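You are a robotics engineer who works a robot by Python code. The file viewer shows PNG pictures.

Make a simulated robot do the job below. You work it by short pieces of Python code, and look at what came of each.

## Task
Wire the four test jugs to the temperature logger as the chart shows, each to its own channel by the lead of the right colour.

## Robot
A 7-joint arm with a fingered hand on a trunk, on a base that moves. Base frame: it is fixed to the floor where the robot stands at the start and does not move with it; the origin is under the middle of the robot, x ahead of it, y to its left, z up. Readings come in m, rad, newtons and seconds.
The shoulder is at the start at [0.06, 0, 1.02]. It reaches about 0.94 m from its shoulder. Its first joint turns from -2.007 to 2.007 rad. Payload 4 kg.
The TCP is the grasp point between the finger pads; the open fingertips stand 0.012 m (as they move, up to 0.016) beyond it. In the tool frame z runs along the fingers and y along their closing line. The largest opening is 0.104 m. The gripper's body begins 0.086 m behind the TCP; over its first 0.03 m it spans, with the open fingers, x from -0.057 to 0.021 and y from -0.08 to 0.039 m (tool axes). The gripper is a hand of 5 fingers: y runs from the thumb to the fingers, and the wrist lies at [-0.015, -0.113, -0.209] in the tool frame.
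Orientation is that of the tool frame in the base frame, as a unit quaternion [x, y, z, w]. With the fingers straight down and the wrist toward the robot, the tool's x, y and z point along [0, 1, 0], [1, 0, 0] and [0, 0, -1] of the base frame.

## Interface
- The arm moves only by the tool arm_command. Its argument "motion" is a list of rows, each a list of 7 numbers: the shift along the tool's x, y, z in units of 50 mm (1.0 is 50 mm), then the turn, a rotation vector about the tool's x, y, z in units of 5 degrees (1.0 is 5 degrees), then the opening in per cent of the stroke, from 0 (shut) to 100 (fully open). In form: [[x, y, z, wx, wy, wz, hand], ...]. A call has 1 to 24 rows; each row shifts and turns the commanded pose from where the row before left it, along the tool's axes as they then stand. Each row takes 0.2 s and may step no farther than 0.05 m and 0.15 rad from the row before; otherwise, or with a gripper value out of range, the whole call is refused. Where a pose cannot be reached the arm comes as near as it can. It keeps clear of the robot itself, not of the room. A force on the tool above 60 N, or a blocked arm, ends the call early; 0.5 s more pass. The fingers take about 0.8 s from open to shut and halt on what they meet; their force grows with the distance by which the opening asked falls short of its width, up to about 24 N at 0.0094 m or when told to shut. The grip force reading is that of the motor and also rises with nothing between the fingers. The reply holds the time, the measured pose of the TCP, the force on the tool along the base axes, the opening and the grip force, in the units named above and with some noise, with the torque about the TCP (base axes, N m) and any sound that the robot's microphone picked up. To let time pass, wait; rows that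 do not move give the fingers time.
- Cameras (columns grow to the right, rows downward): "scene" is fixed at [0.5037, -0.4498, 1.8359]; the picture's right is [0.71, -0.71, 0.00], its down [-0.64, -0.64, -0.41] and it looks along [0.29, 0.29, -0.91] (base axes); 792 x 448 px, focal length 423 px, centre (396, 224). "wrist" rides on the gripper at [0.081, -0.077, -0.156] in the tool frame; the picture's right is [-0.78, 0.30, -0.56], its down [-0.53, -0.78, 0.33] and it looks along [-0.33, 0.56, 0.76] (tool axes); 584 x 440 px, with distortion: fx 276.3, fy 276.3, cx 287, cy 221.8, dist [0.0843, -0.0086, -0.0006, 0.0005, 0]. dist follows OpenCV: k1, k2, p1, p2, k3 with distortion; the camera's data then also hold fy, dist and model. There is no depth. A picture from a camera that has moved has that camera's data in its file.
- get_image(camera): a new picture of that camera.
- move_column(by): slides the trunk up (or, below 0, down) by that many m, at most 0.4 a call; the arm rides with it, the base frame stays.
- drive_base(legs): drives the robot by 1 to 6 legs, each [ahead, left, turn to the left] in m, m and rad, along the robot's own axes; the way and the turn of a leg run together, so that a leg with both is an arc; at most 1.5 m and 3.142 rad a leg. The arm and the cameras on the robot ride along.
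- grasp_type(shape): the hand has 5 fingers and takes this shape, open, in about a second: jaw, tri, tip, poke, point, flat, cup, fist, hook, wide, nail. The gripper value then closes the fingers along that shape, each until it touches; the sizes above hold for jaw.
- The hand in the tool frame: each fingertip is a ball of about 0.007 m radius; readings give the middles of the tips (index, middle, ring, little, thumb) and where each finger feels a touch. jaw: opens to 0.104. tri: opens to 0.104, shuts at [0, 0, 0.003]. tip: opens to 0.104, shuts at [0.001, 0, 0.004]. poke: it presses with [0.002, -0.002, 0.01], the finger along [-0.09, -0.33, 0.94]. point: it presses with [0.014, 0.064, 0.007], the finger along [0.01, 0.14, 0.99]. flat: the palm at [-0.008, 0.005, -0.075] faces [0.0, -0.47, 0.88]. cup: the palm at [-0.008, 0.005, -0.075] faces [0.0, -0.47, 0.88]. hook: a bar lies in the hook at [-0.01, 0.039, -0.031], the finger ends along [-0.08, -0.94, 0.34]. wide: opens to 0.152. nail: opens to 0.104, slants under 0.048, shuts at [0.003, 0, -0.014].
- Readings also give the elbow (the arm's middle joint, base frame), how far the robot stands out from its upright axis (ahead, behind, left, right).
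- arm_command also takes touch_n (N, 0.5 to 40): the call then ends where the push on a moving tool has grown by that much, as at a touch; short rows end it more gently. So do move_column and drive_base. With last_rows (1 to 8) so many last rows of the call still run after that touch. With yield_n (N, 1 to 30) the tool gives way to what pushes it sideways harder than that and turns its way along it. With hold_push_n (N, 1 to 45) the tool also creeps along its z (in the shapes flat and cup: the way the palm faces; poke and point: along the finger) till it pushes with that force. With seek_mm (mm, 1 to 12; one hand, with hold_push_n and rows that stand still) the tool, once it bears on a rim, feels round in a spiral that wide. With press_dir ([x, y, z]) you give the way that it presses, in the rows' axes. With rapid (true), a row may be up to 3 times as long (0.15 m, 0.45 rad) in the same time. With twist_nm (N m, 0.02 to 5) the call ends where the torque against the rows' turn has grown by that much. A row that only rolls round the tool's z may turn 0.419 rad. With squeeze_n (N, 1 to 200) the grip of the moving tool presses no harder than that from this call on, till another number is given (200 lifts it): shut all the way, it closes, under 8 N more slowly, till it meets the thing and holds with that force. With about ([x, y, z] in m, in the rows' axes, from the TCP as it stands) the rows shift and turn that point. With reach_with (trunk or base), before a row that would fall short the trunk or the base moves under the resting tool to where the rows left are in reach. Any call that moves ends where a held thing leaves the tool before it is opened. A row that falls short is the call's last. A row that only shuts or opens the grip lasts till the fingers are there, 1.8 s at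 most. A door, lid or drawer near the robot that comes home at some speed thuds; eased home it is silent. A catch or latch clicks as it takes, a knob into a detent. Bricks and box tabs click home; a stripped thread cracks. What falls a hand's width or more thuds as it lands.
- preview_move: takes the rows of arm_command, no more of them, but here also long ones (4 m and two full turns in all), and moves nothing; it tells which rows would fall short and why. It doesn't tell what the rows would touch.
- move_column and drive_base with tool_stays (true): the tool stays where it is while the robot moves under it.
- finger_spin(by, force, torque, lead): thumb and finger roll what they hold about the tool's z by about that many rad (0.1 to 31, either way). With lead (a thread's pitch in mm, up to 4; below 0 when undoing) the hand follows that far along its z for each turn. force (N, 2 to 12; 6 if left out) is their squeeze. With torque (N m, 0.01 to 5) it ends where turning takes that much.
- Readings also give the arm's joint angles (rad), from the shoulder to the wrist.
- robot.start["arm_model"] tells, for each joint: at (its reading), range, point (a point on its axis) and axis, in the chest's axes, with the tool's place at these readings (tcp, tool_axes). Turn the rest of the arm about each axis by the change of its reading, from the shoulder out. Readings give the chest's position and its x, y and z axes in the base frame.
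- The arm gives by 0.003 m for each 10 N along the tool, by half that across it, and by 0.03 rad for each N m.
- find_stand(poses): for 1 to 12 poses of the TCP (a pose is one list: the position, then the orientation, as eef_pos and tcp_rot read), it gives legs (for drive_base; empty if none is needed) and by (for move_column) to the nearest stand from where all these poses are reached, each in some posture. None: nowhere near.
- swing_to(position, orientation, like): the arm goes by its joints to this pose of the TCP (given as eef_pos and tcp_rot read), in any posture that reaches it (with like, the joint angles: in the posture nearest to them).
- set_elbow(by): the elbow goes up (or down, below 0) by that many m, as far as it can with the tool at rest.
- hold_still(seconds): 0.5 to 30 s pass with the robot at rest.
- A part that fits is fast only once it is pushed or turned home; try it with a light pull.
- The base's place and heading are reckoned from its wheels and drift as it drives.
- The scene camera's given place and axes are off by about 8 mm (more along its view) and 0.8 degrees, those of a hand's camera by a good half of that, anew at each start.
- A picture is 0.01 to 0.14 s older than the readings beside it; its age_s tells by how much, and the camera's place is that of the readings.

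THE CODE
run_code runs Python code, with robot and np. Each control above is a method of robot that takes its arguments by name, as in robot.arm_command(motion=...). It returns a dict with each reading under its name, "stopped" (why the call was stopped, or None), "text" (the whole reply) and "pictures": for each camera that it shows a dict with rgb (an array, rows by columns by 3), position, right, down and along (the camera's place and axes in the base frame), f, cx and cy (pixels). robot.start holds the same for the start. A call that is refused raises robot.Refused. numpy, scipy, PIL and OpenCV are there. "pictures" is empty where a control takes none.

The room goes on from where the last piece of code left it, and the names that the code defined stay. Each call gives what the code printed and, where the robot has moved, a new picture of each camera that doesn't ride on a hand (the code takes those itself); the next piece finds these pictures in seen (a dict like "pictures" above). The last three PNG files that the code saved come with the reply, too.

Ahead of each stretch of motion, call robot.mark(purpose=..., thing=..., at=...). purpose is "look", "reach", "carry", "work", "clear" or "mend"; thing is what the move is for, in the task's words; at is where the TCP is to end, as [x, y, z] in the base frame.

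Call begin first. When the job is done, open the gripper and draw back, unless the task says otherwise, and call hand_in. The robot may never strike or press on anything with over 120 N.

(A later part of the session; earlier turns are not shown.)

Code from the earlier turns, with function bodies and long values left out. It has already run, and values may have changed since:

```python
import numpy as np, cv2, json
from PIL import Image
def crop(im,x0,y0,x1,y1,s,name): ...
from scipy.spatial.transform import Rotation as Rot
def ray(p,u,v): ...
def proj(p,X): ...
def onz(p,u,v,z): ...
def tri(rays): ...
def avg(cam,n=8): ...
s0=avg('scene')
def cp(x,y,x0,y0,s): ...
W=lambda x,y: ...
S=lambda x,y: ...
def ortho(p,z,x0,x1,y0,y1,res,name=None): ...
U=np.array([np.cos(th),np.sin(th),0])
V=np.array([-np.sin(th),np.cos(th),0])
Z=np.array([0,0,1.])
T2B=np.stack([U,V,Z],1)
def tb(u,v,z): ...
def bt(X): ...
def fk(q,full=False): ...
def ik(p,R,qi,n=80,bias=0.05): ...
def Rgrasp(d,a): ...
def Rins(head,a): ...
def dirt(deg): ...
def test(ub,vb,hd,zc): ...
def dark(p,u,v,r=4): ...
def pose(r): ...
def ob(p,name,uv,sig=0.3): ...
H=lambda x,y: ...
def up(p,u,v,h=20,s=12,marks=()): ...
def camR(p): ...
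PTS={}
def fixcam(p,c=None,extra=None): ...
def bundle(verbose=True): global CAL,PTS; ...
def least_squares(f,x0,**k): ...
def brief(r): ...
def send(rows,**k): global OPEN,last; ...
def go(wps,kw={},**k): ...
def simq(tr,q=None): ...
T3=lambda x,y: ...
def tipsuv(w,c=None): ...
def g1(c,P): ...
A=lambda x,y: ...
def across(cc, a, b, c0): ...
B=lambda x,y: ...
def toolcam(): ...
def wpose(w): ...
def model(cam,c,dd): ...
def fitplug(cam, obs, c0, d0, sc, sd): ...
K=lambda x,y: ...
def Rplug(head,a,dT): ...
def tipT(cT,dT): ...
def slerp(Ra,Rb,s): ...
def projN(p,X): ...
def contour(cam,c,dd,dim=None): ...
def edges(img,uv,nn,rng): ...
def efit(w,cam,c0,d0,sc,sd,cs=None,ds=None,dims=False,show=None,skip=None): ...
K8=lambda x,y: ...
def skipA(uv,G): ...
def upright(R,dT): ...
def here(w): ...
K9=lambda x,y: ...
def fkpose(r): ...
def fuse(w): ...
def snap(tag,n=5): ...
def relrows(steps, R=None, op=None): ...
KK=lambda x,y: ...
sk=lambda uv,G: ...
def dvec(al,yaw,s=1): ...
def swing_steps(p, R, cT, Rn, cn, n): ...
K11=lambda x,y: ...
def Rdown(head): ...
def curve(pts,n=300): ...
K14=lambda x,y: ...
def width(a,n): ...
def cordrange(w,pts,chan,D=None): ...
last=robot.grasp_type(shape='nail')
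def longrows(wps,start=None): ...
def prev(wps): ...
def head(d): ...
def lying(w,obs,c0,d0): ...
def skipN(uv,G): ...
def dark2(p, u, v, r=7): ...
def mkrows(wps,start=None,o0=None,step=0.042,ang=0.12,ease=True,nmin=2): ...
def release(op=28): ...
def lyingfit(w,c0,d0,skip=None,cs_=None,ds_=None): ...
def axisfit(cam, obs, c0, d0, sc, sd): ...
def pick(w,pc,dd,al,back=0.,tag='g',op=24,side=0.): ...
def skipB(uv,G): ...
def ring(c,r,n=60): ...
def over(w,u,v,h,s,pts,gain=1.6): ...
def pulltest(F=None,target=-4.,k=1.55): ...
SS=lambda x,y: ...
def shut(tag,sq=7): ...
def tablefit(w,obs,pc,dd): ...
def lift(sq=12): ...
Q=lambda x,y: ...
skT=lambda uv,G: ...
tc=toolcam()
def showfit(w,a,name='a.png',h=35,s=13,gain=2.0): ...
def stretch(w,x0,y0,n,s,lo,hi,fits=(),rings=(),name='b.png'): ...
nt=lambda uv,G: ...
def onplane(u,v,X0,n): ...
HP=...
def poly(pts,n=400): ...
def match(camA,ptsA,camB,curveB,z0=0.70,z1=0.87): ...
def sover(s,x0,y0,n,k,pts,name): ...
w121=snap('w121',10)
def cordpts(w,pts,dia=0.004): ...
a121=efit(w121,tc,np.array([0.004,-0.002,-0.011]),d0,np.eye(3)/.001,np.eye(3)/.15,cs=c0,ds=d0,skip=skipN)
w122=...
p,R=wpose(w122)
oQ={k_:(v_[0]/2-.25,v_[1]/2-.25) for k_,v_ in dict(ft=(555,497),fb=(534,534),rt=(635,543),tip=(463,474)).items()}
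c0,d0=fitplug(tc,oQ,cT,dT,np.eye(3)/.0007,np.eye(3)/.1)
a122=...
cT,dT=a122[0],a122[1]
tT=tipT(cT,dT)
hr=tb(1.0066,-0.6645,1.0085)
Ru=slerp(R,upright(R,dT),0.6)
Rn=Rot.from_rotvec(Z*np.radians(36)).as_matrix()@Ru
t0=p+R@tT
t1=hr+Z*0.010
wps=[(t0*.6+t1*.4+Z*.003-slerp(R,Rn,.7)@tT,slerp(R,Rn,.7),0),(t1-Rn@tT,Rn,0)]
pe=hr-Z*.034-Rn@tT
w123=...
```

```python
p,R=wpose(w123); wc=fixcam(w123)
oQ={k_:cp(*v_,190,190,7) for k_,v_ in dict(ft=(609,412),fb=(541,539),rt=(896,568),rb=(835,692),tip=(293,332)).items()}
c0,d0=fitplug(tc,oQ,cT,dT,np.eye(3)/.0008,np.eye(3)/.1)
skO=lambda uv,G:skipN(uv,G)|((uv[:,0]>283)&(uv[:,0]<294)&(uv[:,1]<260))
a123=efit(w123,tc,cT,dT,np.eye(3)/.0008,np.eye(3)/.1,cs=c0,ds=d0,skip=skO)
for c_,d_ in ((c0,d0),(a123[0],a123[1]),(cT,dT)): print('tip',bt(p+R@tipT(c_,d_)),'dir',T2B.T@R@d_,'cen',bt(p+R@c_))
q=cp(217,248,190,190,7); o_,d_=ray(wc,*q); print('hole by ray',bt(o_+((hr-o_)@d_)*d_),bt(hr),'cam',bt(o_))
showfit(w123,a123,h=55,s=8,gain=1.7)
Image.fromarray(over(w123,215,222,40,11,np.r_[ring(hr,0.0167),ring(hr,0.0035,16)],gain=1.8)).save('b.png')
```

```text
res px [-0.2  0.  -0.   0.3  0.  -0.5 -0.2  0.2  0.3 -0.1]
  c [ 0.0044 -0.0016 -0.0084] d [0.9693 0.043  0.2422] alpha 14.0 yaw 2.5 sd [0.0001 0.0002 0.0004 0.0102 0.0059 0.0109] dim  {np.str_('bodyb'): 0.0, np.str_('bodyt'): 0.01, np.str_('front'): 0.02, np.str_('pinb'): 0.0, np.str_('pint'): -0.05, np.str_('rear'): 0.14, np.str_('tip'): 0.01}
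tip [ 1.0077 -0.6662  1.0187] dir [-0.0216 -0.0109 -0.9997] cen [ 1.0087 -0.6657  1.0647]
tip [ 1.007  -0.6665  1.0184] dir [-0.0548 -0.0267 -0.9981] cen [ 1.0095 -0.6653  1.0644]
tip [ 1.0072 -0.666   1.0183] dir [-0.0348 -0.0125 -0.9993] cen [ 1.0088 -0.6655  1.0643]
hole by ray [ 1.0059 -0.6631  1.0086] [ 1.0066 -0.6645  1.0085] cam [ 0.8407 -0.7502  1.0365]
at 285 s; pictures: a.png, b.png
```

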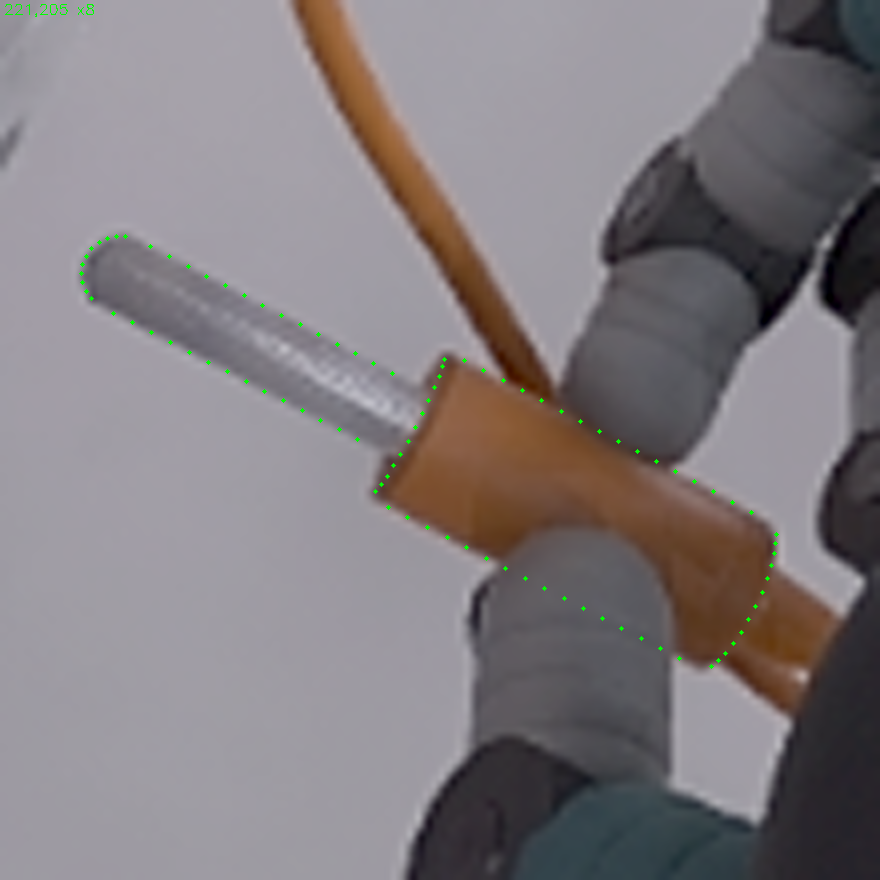

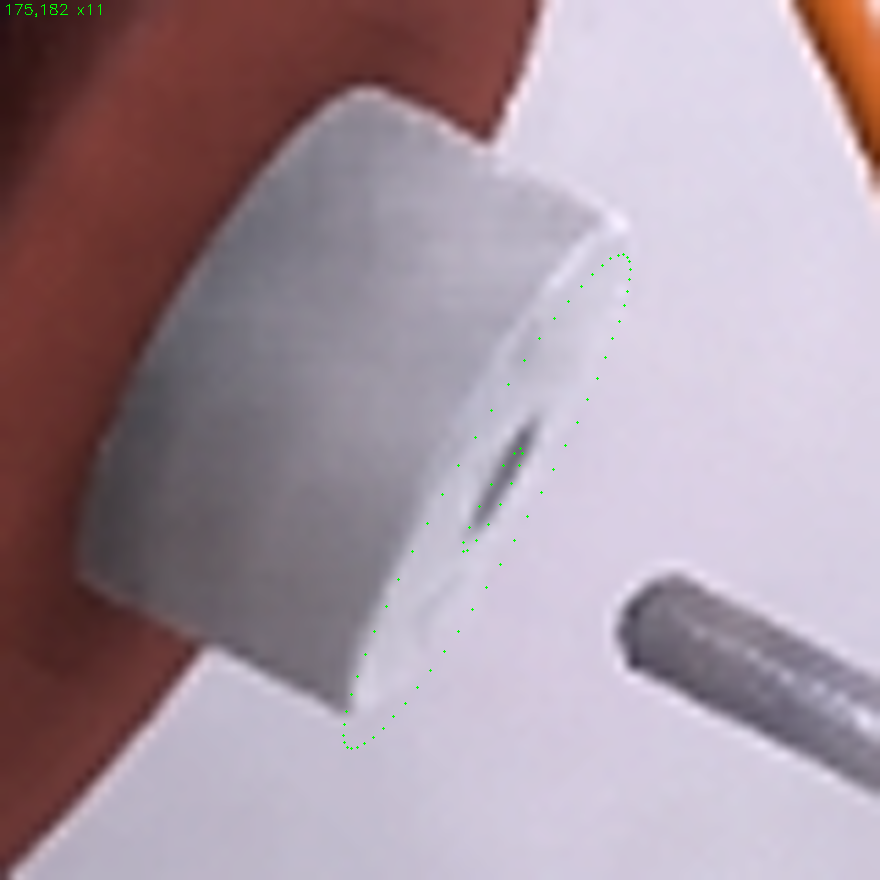

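```python
cT,dT=a123[0],a123[1]
hr=tb(1.0057,-0.6633,1.0085)
e=T2B@np.array([-0.0015,0.0029,0])
robot.mark(purpose='work',thing='orange plug into the red jug',at=list(map(float,hr+Z*0.016-R@cT)))
st=[(e*.7-Z*.002,),(e*.3-Z*.003,)]+[([0,0,-.003],)]*5
r=send(relrows(st,R),touch_n=2.5)
w124=snap('w124',5)
p,R=wpose(w124)
a124=efit(w124,tc,cT,dT,np.eye(3)/.0006,np.eye(3)/.05,skip=lambda uv,G:skO(uv,G)|np.array([g=='tip' for g in G])|(uv[:,0]<252))
print('tip',bt(p+R@tipT(a124[0],a124[1])),'dir',T2B.T@R@a124[1],'centre',bt(p+R@a124[0]))
showfit(w124,a124,h=55,s=8,gain=1.7)
```

```text
t 287.3 stop None | tcp [ 1.1872 -0.2478  1.046 ] table [ 1.0172 -0.6604  1.046 ] F [0.0, 0.9, 0.0] T [0.07, 0.02, 0.04] gap 0.0054 grip 10.3 q [0.593, 1.372, -0.251, 0.684, -1.485, -1.316, -0.291]
    touch: [[0.0026, 0.0038, -0.0112], -, -, -, [0.003, -0.0087, -0.0115]]
    joints allow a turn about the tool's z of: [6.283, -6.283]
    tips [0.0043, 0.0081, -0.013] [0.0032, -0.0148, -0.0147]
  c [ 0.0037 -0.0019 -0.0087] d [0.9596 0.0388 0.2785] alpha 16.2 yaw 2.2 sd [0.0003 0.0002 0.0004 0.0108 0.0096 0.018 ] dim  {np.str_('bodyb'): 0.12, np.str_('bodyt'): 0.06, np.str_('front'): -0.01, np.str_('pinb'): 0.01, np.str_('pint'): 0.05, np.str_('rear'): -0.28}
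tip [ 1.0063 -0.6631  0.9996] dir [-0.0169 -0.0295 -0.9994] centre [ 1.007  -0.6618  1.0455]
at 287 s; pictures: scene, a.png
```

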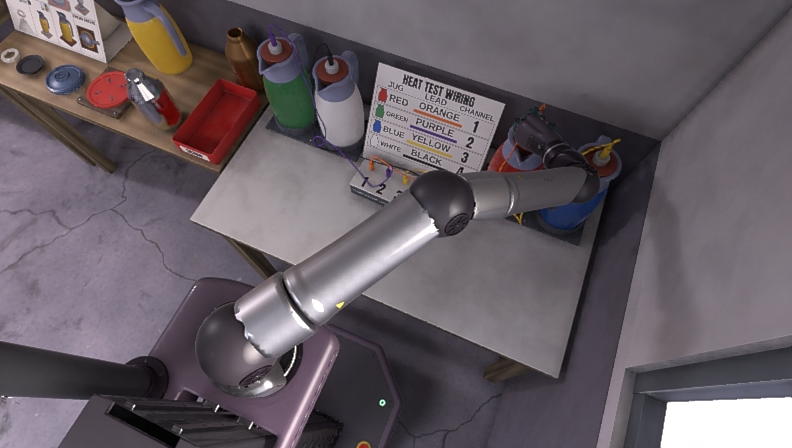

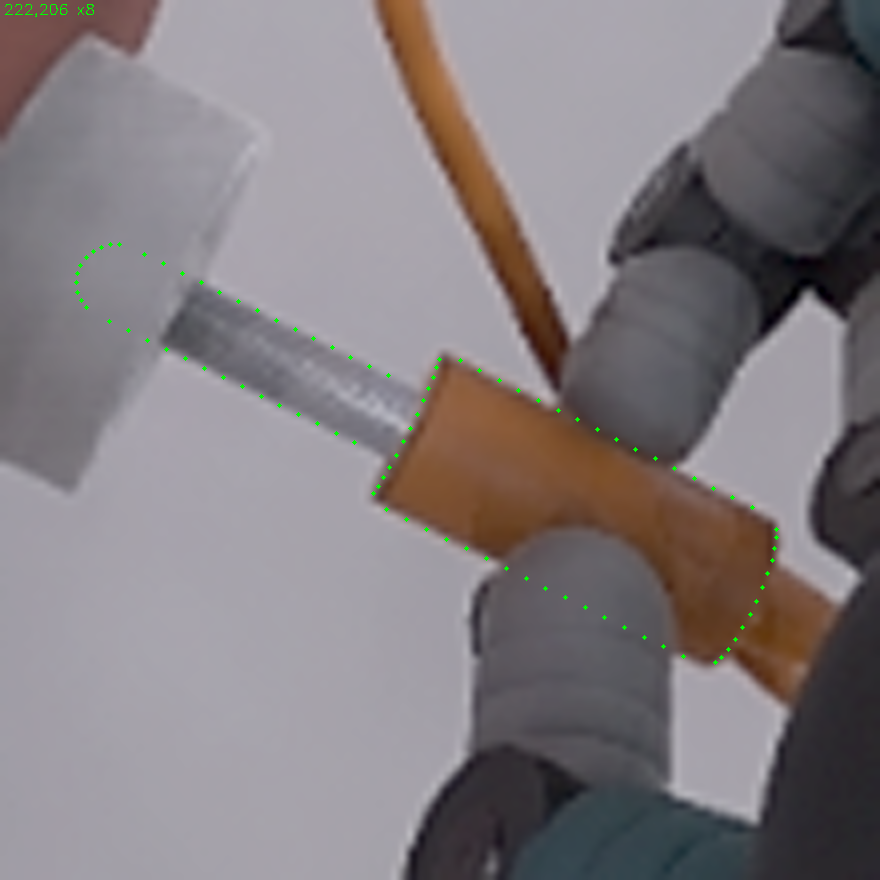

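```python
e=T2B@np.array([-0.0008,-0.0012,0])
st=[(e-Z*.004,)]+[([0,0,-.004],)]*5+[([0,0,-.002],)]*4+[([0,0,0],)]*2
r=send(relrows(st,R),touch_n=24,squeeze_n=19)
w125=snap('w125',4)
crop(w125['rgb'],215,195,345,315,7,'a.png')
```

```text
t 289.9 stop None | tcp [ 1.1853 -0.2492  1.0235] table [ 1.015  -0.661   1.0235] F [-2.2, -0.4, 15.2] T [-0.01, 0.13, 0.01] gap 0.003 grip 19.1 q [0.599, 1.433, -0.25, 0.637, -1.471, -1.312, -0.309]
    mean force: [-1.19, 0.07, 15.07]
    touch: [[0.0026, 0.0039, -0.0077], -, -, -, [0.0011, -0.0089, -0.0084]]
    joints allow a turn about the tool's z of: [6.283, -2.094]
    heard: snap
    tips [0.0029, 0.0082, -0.0126] [0.0018, -0.0137, -0.0136]
at 290 s; pictures: scene, a.png
```

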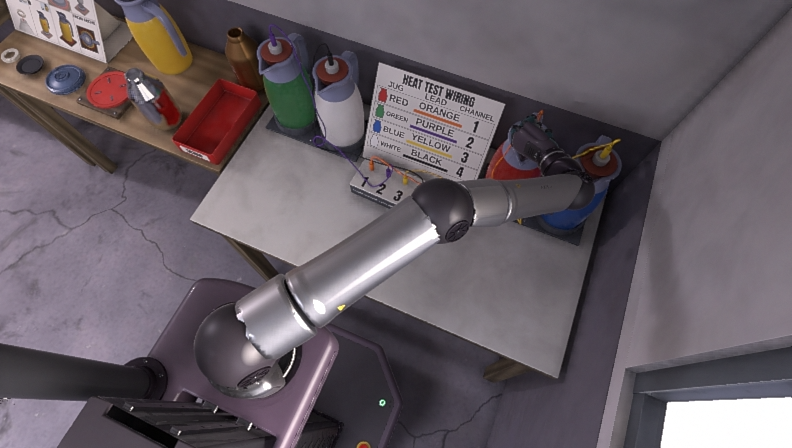

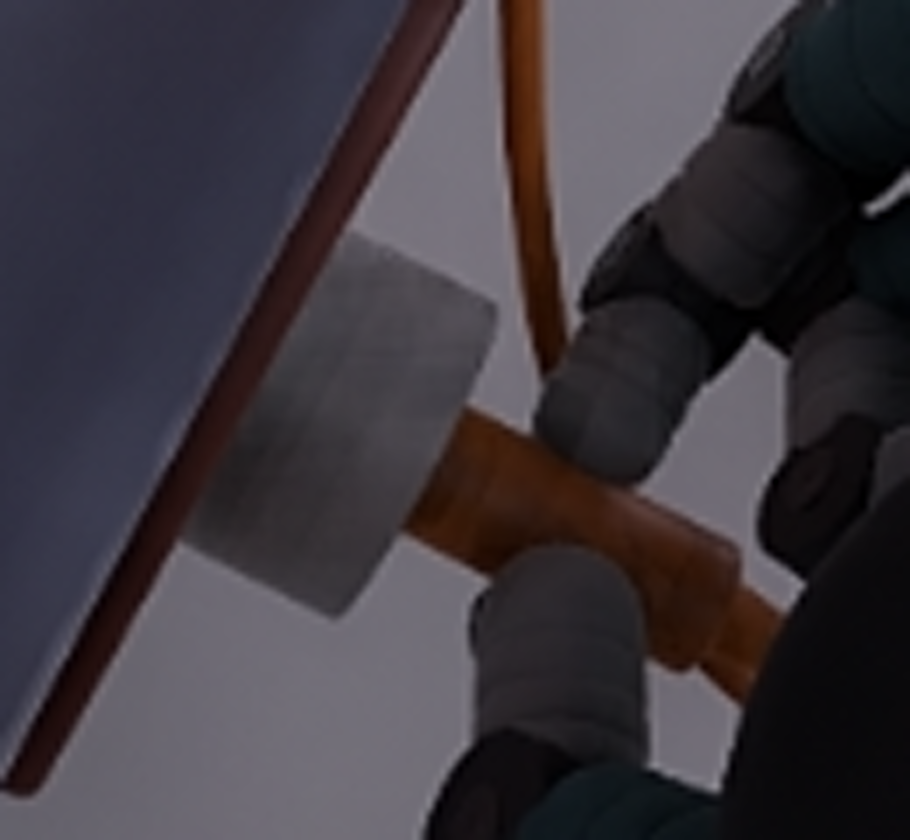

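```python
r=pulltest(F=15.1,target=-4.0,k=1.42)
w126=snap('w126',4)
crop(w126['rgb'],215,195,345,315,7,'a.png')
```

```text
t 295.3 stop None | tcp [ 1.1867 -0.2482  1.0242] table [ 1.0166 -0.6605  1.0242] F [0.0, 1.6, -8.7] T [0.09, -0.08, -0.04] gap 0.0026 grip 19.2 q [0.597, 1.415, -0.251, 0.658, -1.475, -1.314, -0.307]
    mean force: [-0.51, 1.3, -5.87]
    touch: [[0.0047, 0.0043, -0.0076], -, -, -, [0.0021, -0.0092, -0.0088]]
    joints allow a turn about the tool's z of: [6.283, -6.283]
    tips [0.0041, 0.0075, -0.0122] [0.0042, -0.0141, -0.014]
at 295 s; pictures: scene, a.png
```

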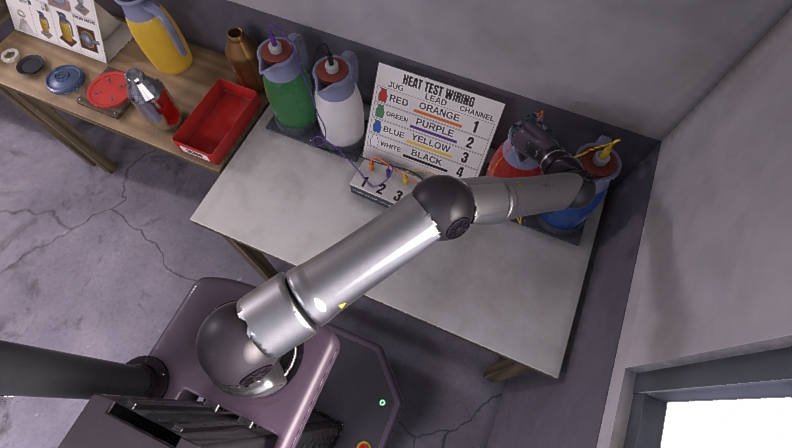

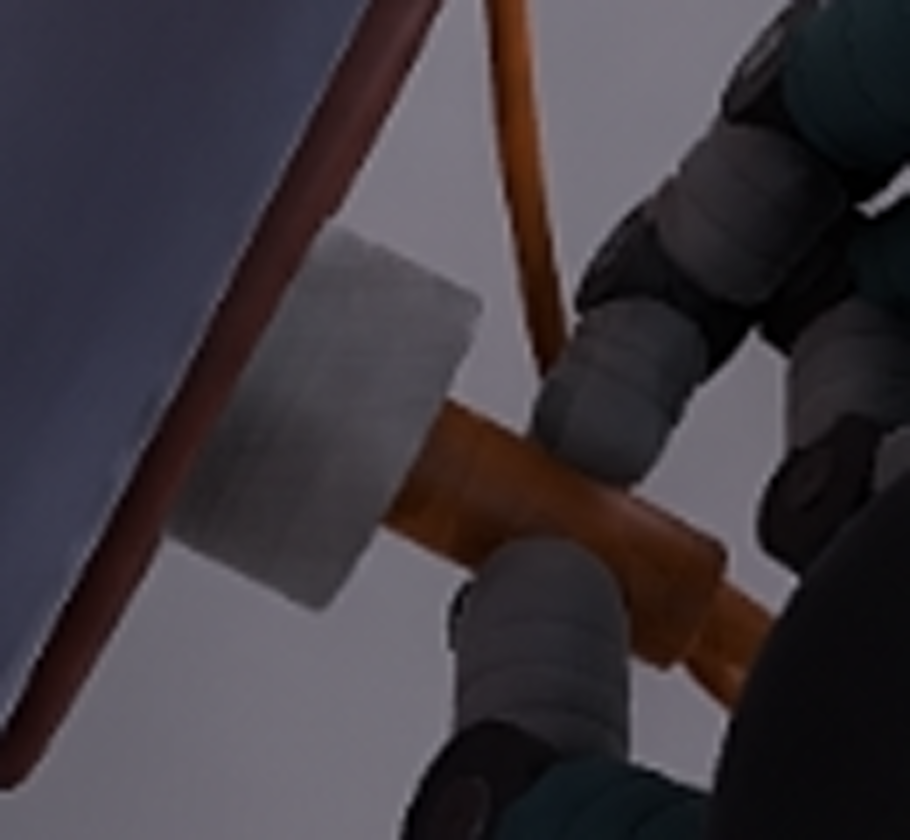

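```python
p,R=pose(last)
for pt,hd,al in [((0.74,-0.58,1.02),10,30),((0.74,-0.60,1.0),20,30),((0.75,-0.62,1.04),15,35),((0.72,-0.60,1.0),5,30)]:
    Re=Rins(hd,al); pe=tb(*pt)
    wps=[(p-U*0.04+Z*0.022,R,28),(p-U*0.13+Z*0.05+V*0.005,slerp(R,Re,.3),60),(pe,Re,100)]
    print(pt,hd,al,prev(wps),[proj(tc,Re.T@(PTS[k]-pe)).round(0) for k in ('h1','h4','red','blue','white','green')],'cam',bt(pe+Re@np.array([0.081,-0.077,-0.156])).round(3))
```

```text
every row is in reach
(0.74, -0.58, 1.02) 10 30 True [array([191., 148.]), array([133., 198.]), array([225., 458.]), array([109., 800.]), array([319., 185.]), array([331., 151.])] cam [ 0.58  -0.686  1.028]
every row is in reach
(0.74, -0.6, 1.0) 20 30 True [array([200., 177.]), array([146., 217.]), array([232., 497.]), array([ 91., 963.]), array([317., 218.]), array([326., 189.])] cam [ 0.601 -0.732  1.008]
every row is in reach
(0.75, -0.62, 1.04) 15 35 True [array([201., 159.]), array([149., 199.]), array([233., 436.]), array([115., 762.]), array([322., 193.]), array([333., 164.])] cam [ 0.602 -0.739  1.063]
every row is in reach
(0.72, -0.6, 1.0) 5 30 True [array([209., 139.]), array([160., 191.]), array([255., 420.]), array([182., 661.]), array([332., 171.]), array([343., 135.])] cam [ 0.552 -0.692  1.008]
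at 295 s; pictures: scene
```

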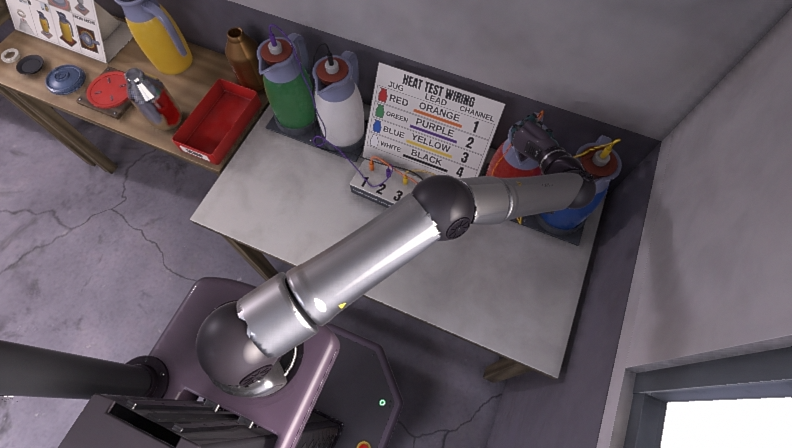

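```python
Re=Rins(0,30); pe=tb(0.74,-0.61,1.06)
robot.mark(purpose='clear',thing='orange plug in the red jug',at=list(map(float,pe)))
release()
p,R=pose(last)
wps=[(p-U*0.04+Z*0.02,R,28),(p-U*0.13+Z*0.045+V*0.005,slerp(R,Re,.3),45),(pe,Re,100)]
if prev(wps):
    r=go(wps)
w127=snap('w127',6)
Image.fromarray(w127['rgb']).resize((1168,880),Image.LANCZOS).save('a.png')
s8=avg('scene',10); crop(s8['rgb'],240,10,640,250,3,'b.png')
crop(w127['rgb'],100,80,280,230,6,'c.png')
```

```text
t 297.8 stop None | tcp [ 1.1867 -0.2484  1.0246] table [ 1.0166 -0.6607  1.0246] F [0.1, -0.3, 0.2] T [-0.03, 0.02, 0.01] gap 0.0296 grip 0.1 q [0.599, 1.421, -0.251, 0.651, -1.471, -1.314, -0.309]
    mean force: [-0.33, 0.46, -0.8]
    joints allow a turn about the tool's z of: [6.283, -2.269]
    tips [0.0022, 0.0216, -0.0137] [0.0014, -0.0228, -0.0151]
every row is in reach
t 300.0 stop None | tcp [ 0.9111 -0.3016  1.0619] table [ 0.7404 -0.6107  1.0619] F [0.0, -0.3, -0.5] T [0.0, 0.01, -0.02] gap 0.0961 grip 0.0 q [0.625, 0.82, -0.429, 1.768, -1.679, -1.517, -0.658]
    joints allow a turn about the tool's z of: [6.283, -2.094]
    tips [-0.0004, 0.0558, 0.0028] [0.0003, -0.0593, 0.0017]
    rows 8 miss mm [ 0.5894 -0.4847  1.9   ] deg 0.42
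at 302 s; pictures: scene, a.png, b.png, c.png
```

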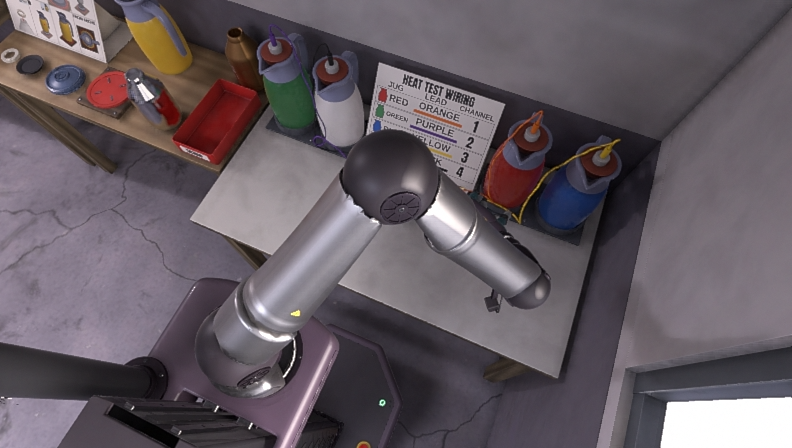

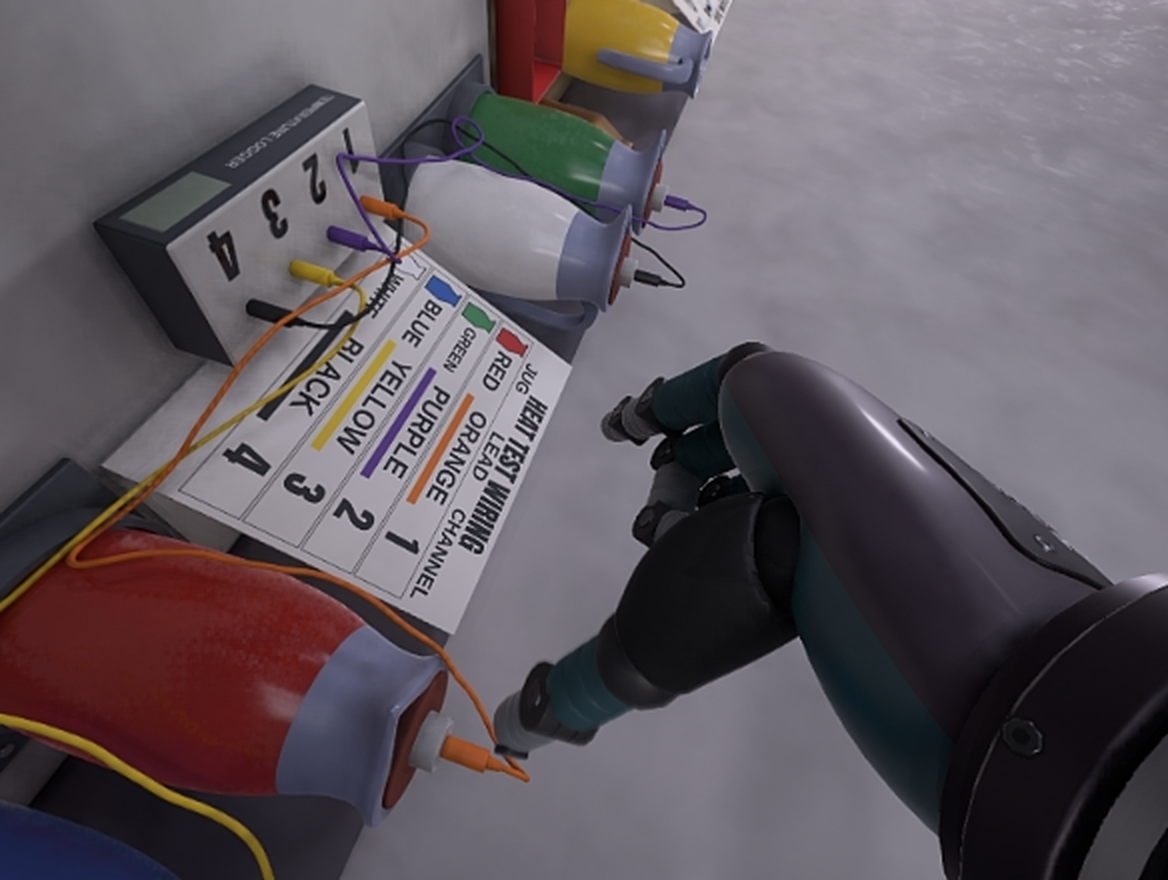

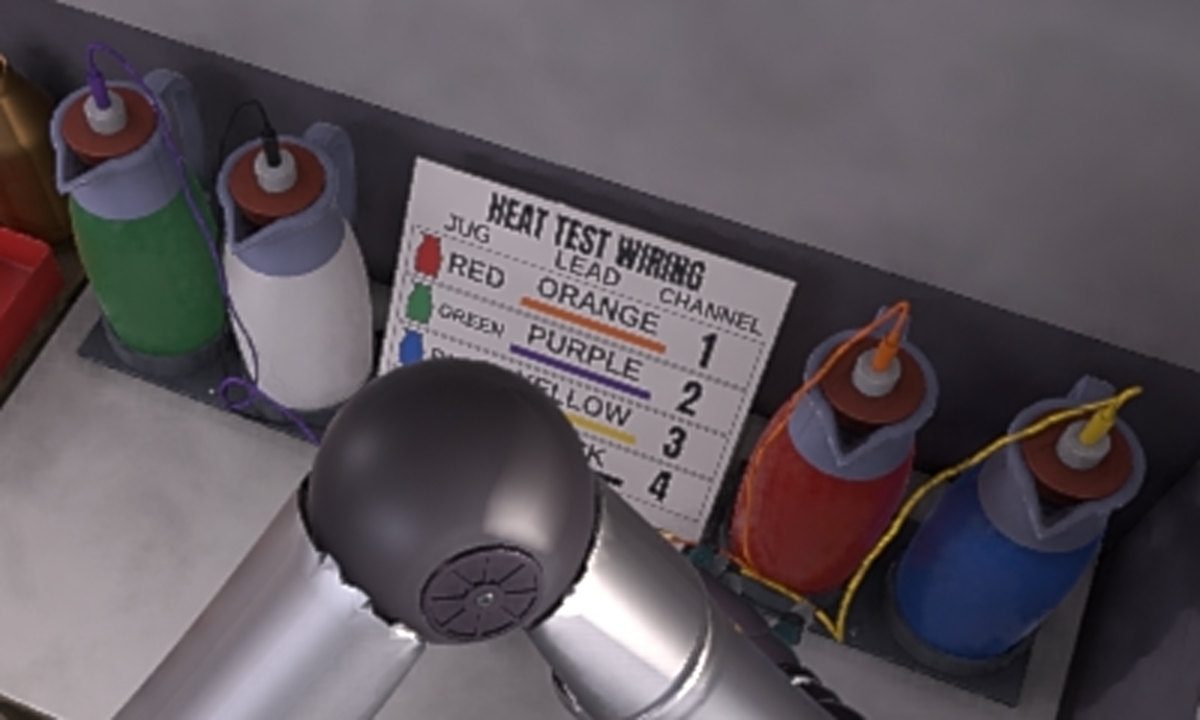

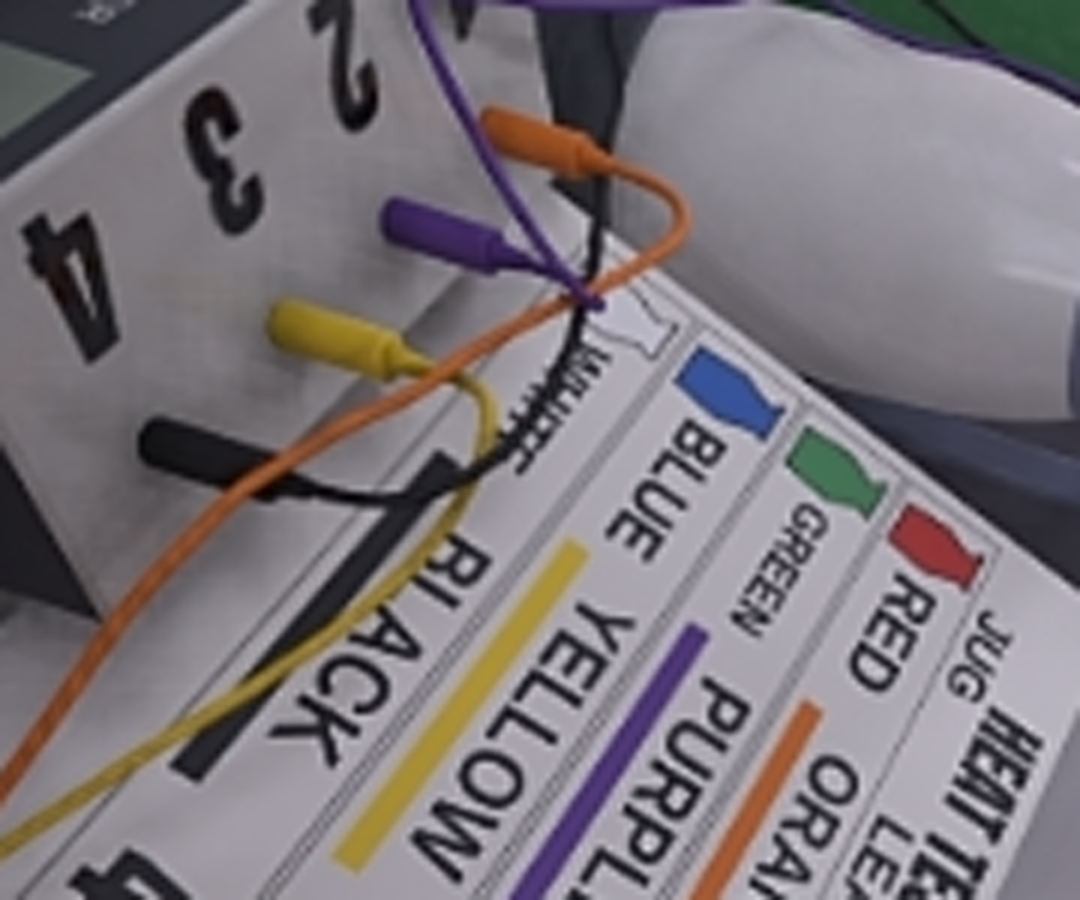

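```python
wc=fixcam(w127)
tiles=[]
for k_ in ('h1','h2','h3','h4','red','white','green'):
    X=PTS[k_]; uv=proj(wc,X+Z*0.016)
    pts=np.r_[ring(X,0.0069,16),ring(X+Z*0.032,0.0069,16)]
    tiles.append(over(w127,uv[0],uv[1],22,7,pts,gain=1.4))
X=PTS['blue']; uv=proj(fixcam(w121),X+Z*0.016)
tiles.append(over(w121,uv[0],uv[1],44,4,np.r_[ring(X,0.0069,16),ring(X+Z*0.032,0.0069,16)],gain=1.6)[22:330,22:330])
Image.fromarray(np.vstack([np.hstack(tiles[:4]),np.hstack(tiles[4:])])).save('a.png')
dif=np.abs(s8['rgb'].astype(float)-s0['rgb'].astype(float)).max(axis=2)
Image.fromarray(np.vstack([s0['rgb'],np.repeat(np.clip(dif*4,0,255).astype(np.uint8)[...,None],3,2)])).save('b.png')
print(last['contact_force'],last['finger_gap'],last['touch'])
```

```text
Traceback (most recent call last):
  File "code187", line 12, in <module>
    print(last['contact_force'],last['finger_gap'],last['touch'])
                                                   ~~~~^^^^^^^^^
KeyError: 'touch'
at 302 s; pictures: a.png, b.png
```

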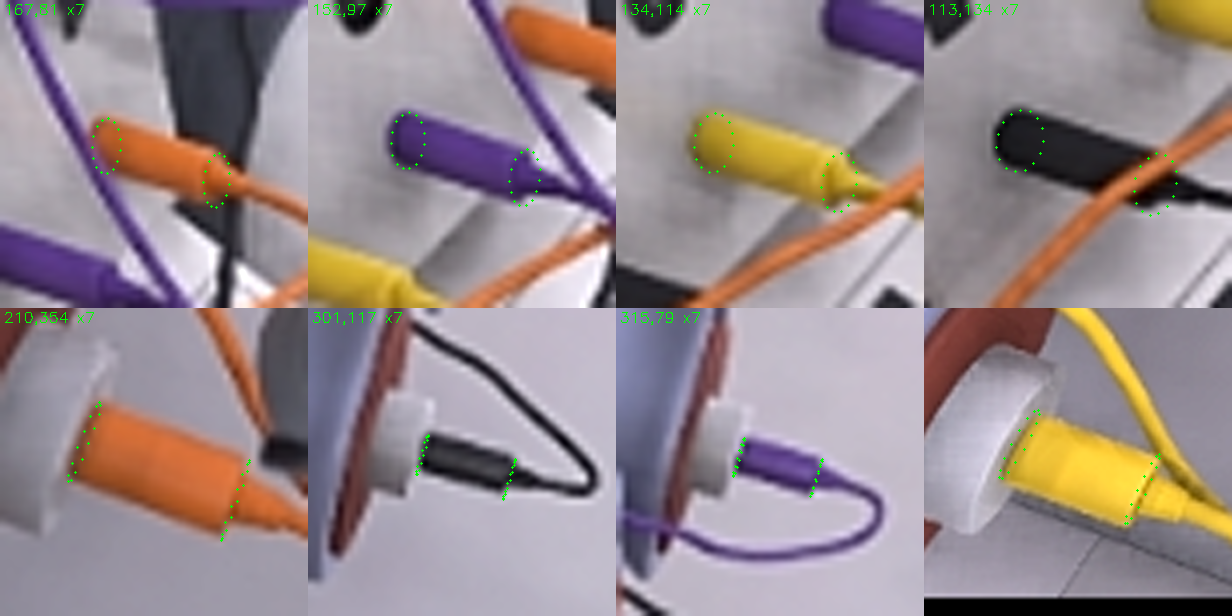

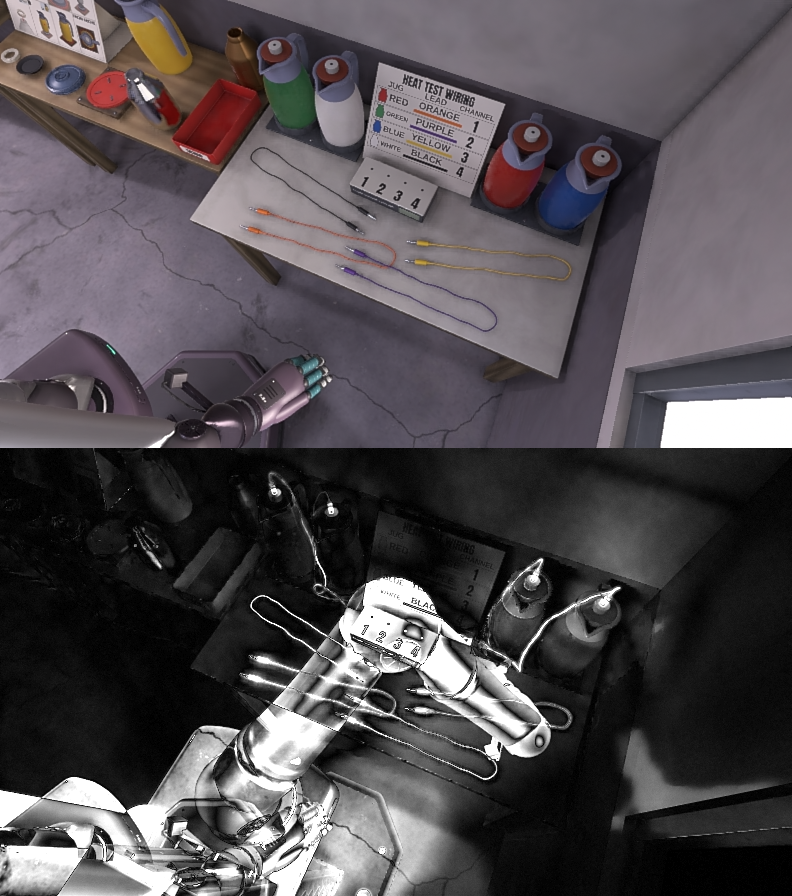

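Request:
hand_in()

```text
Handed in.
```

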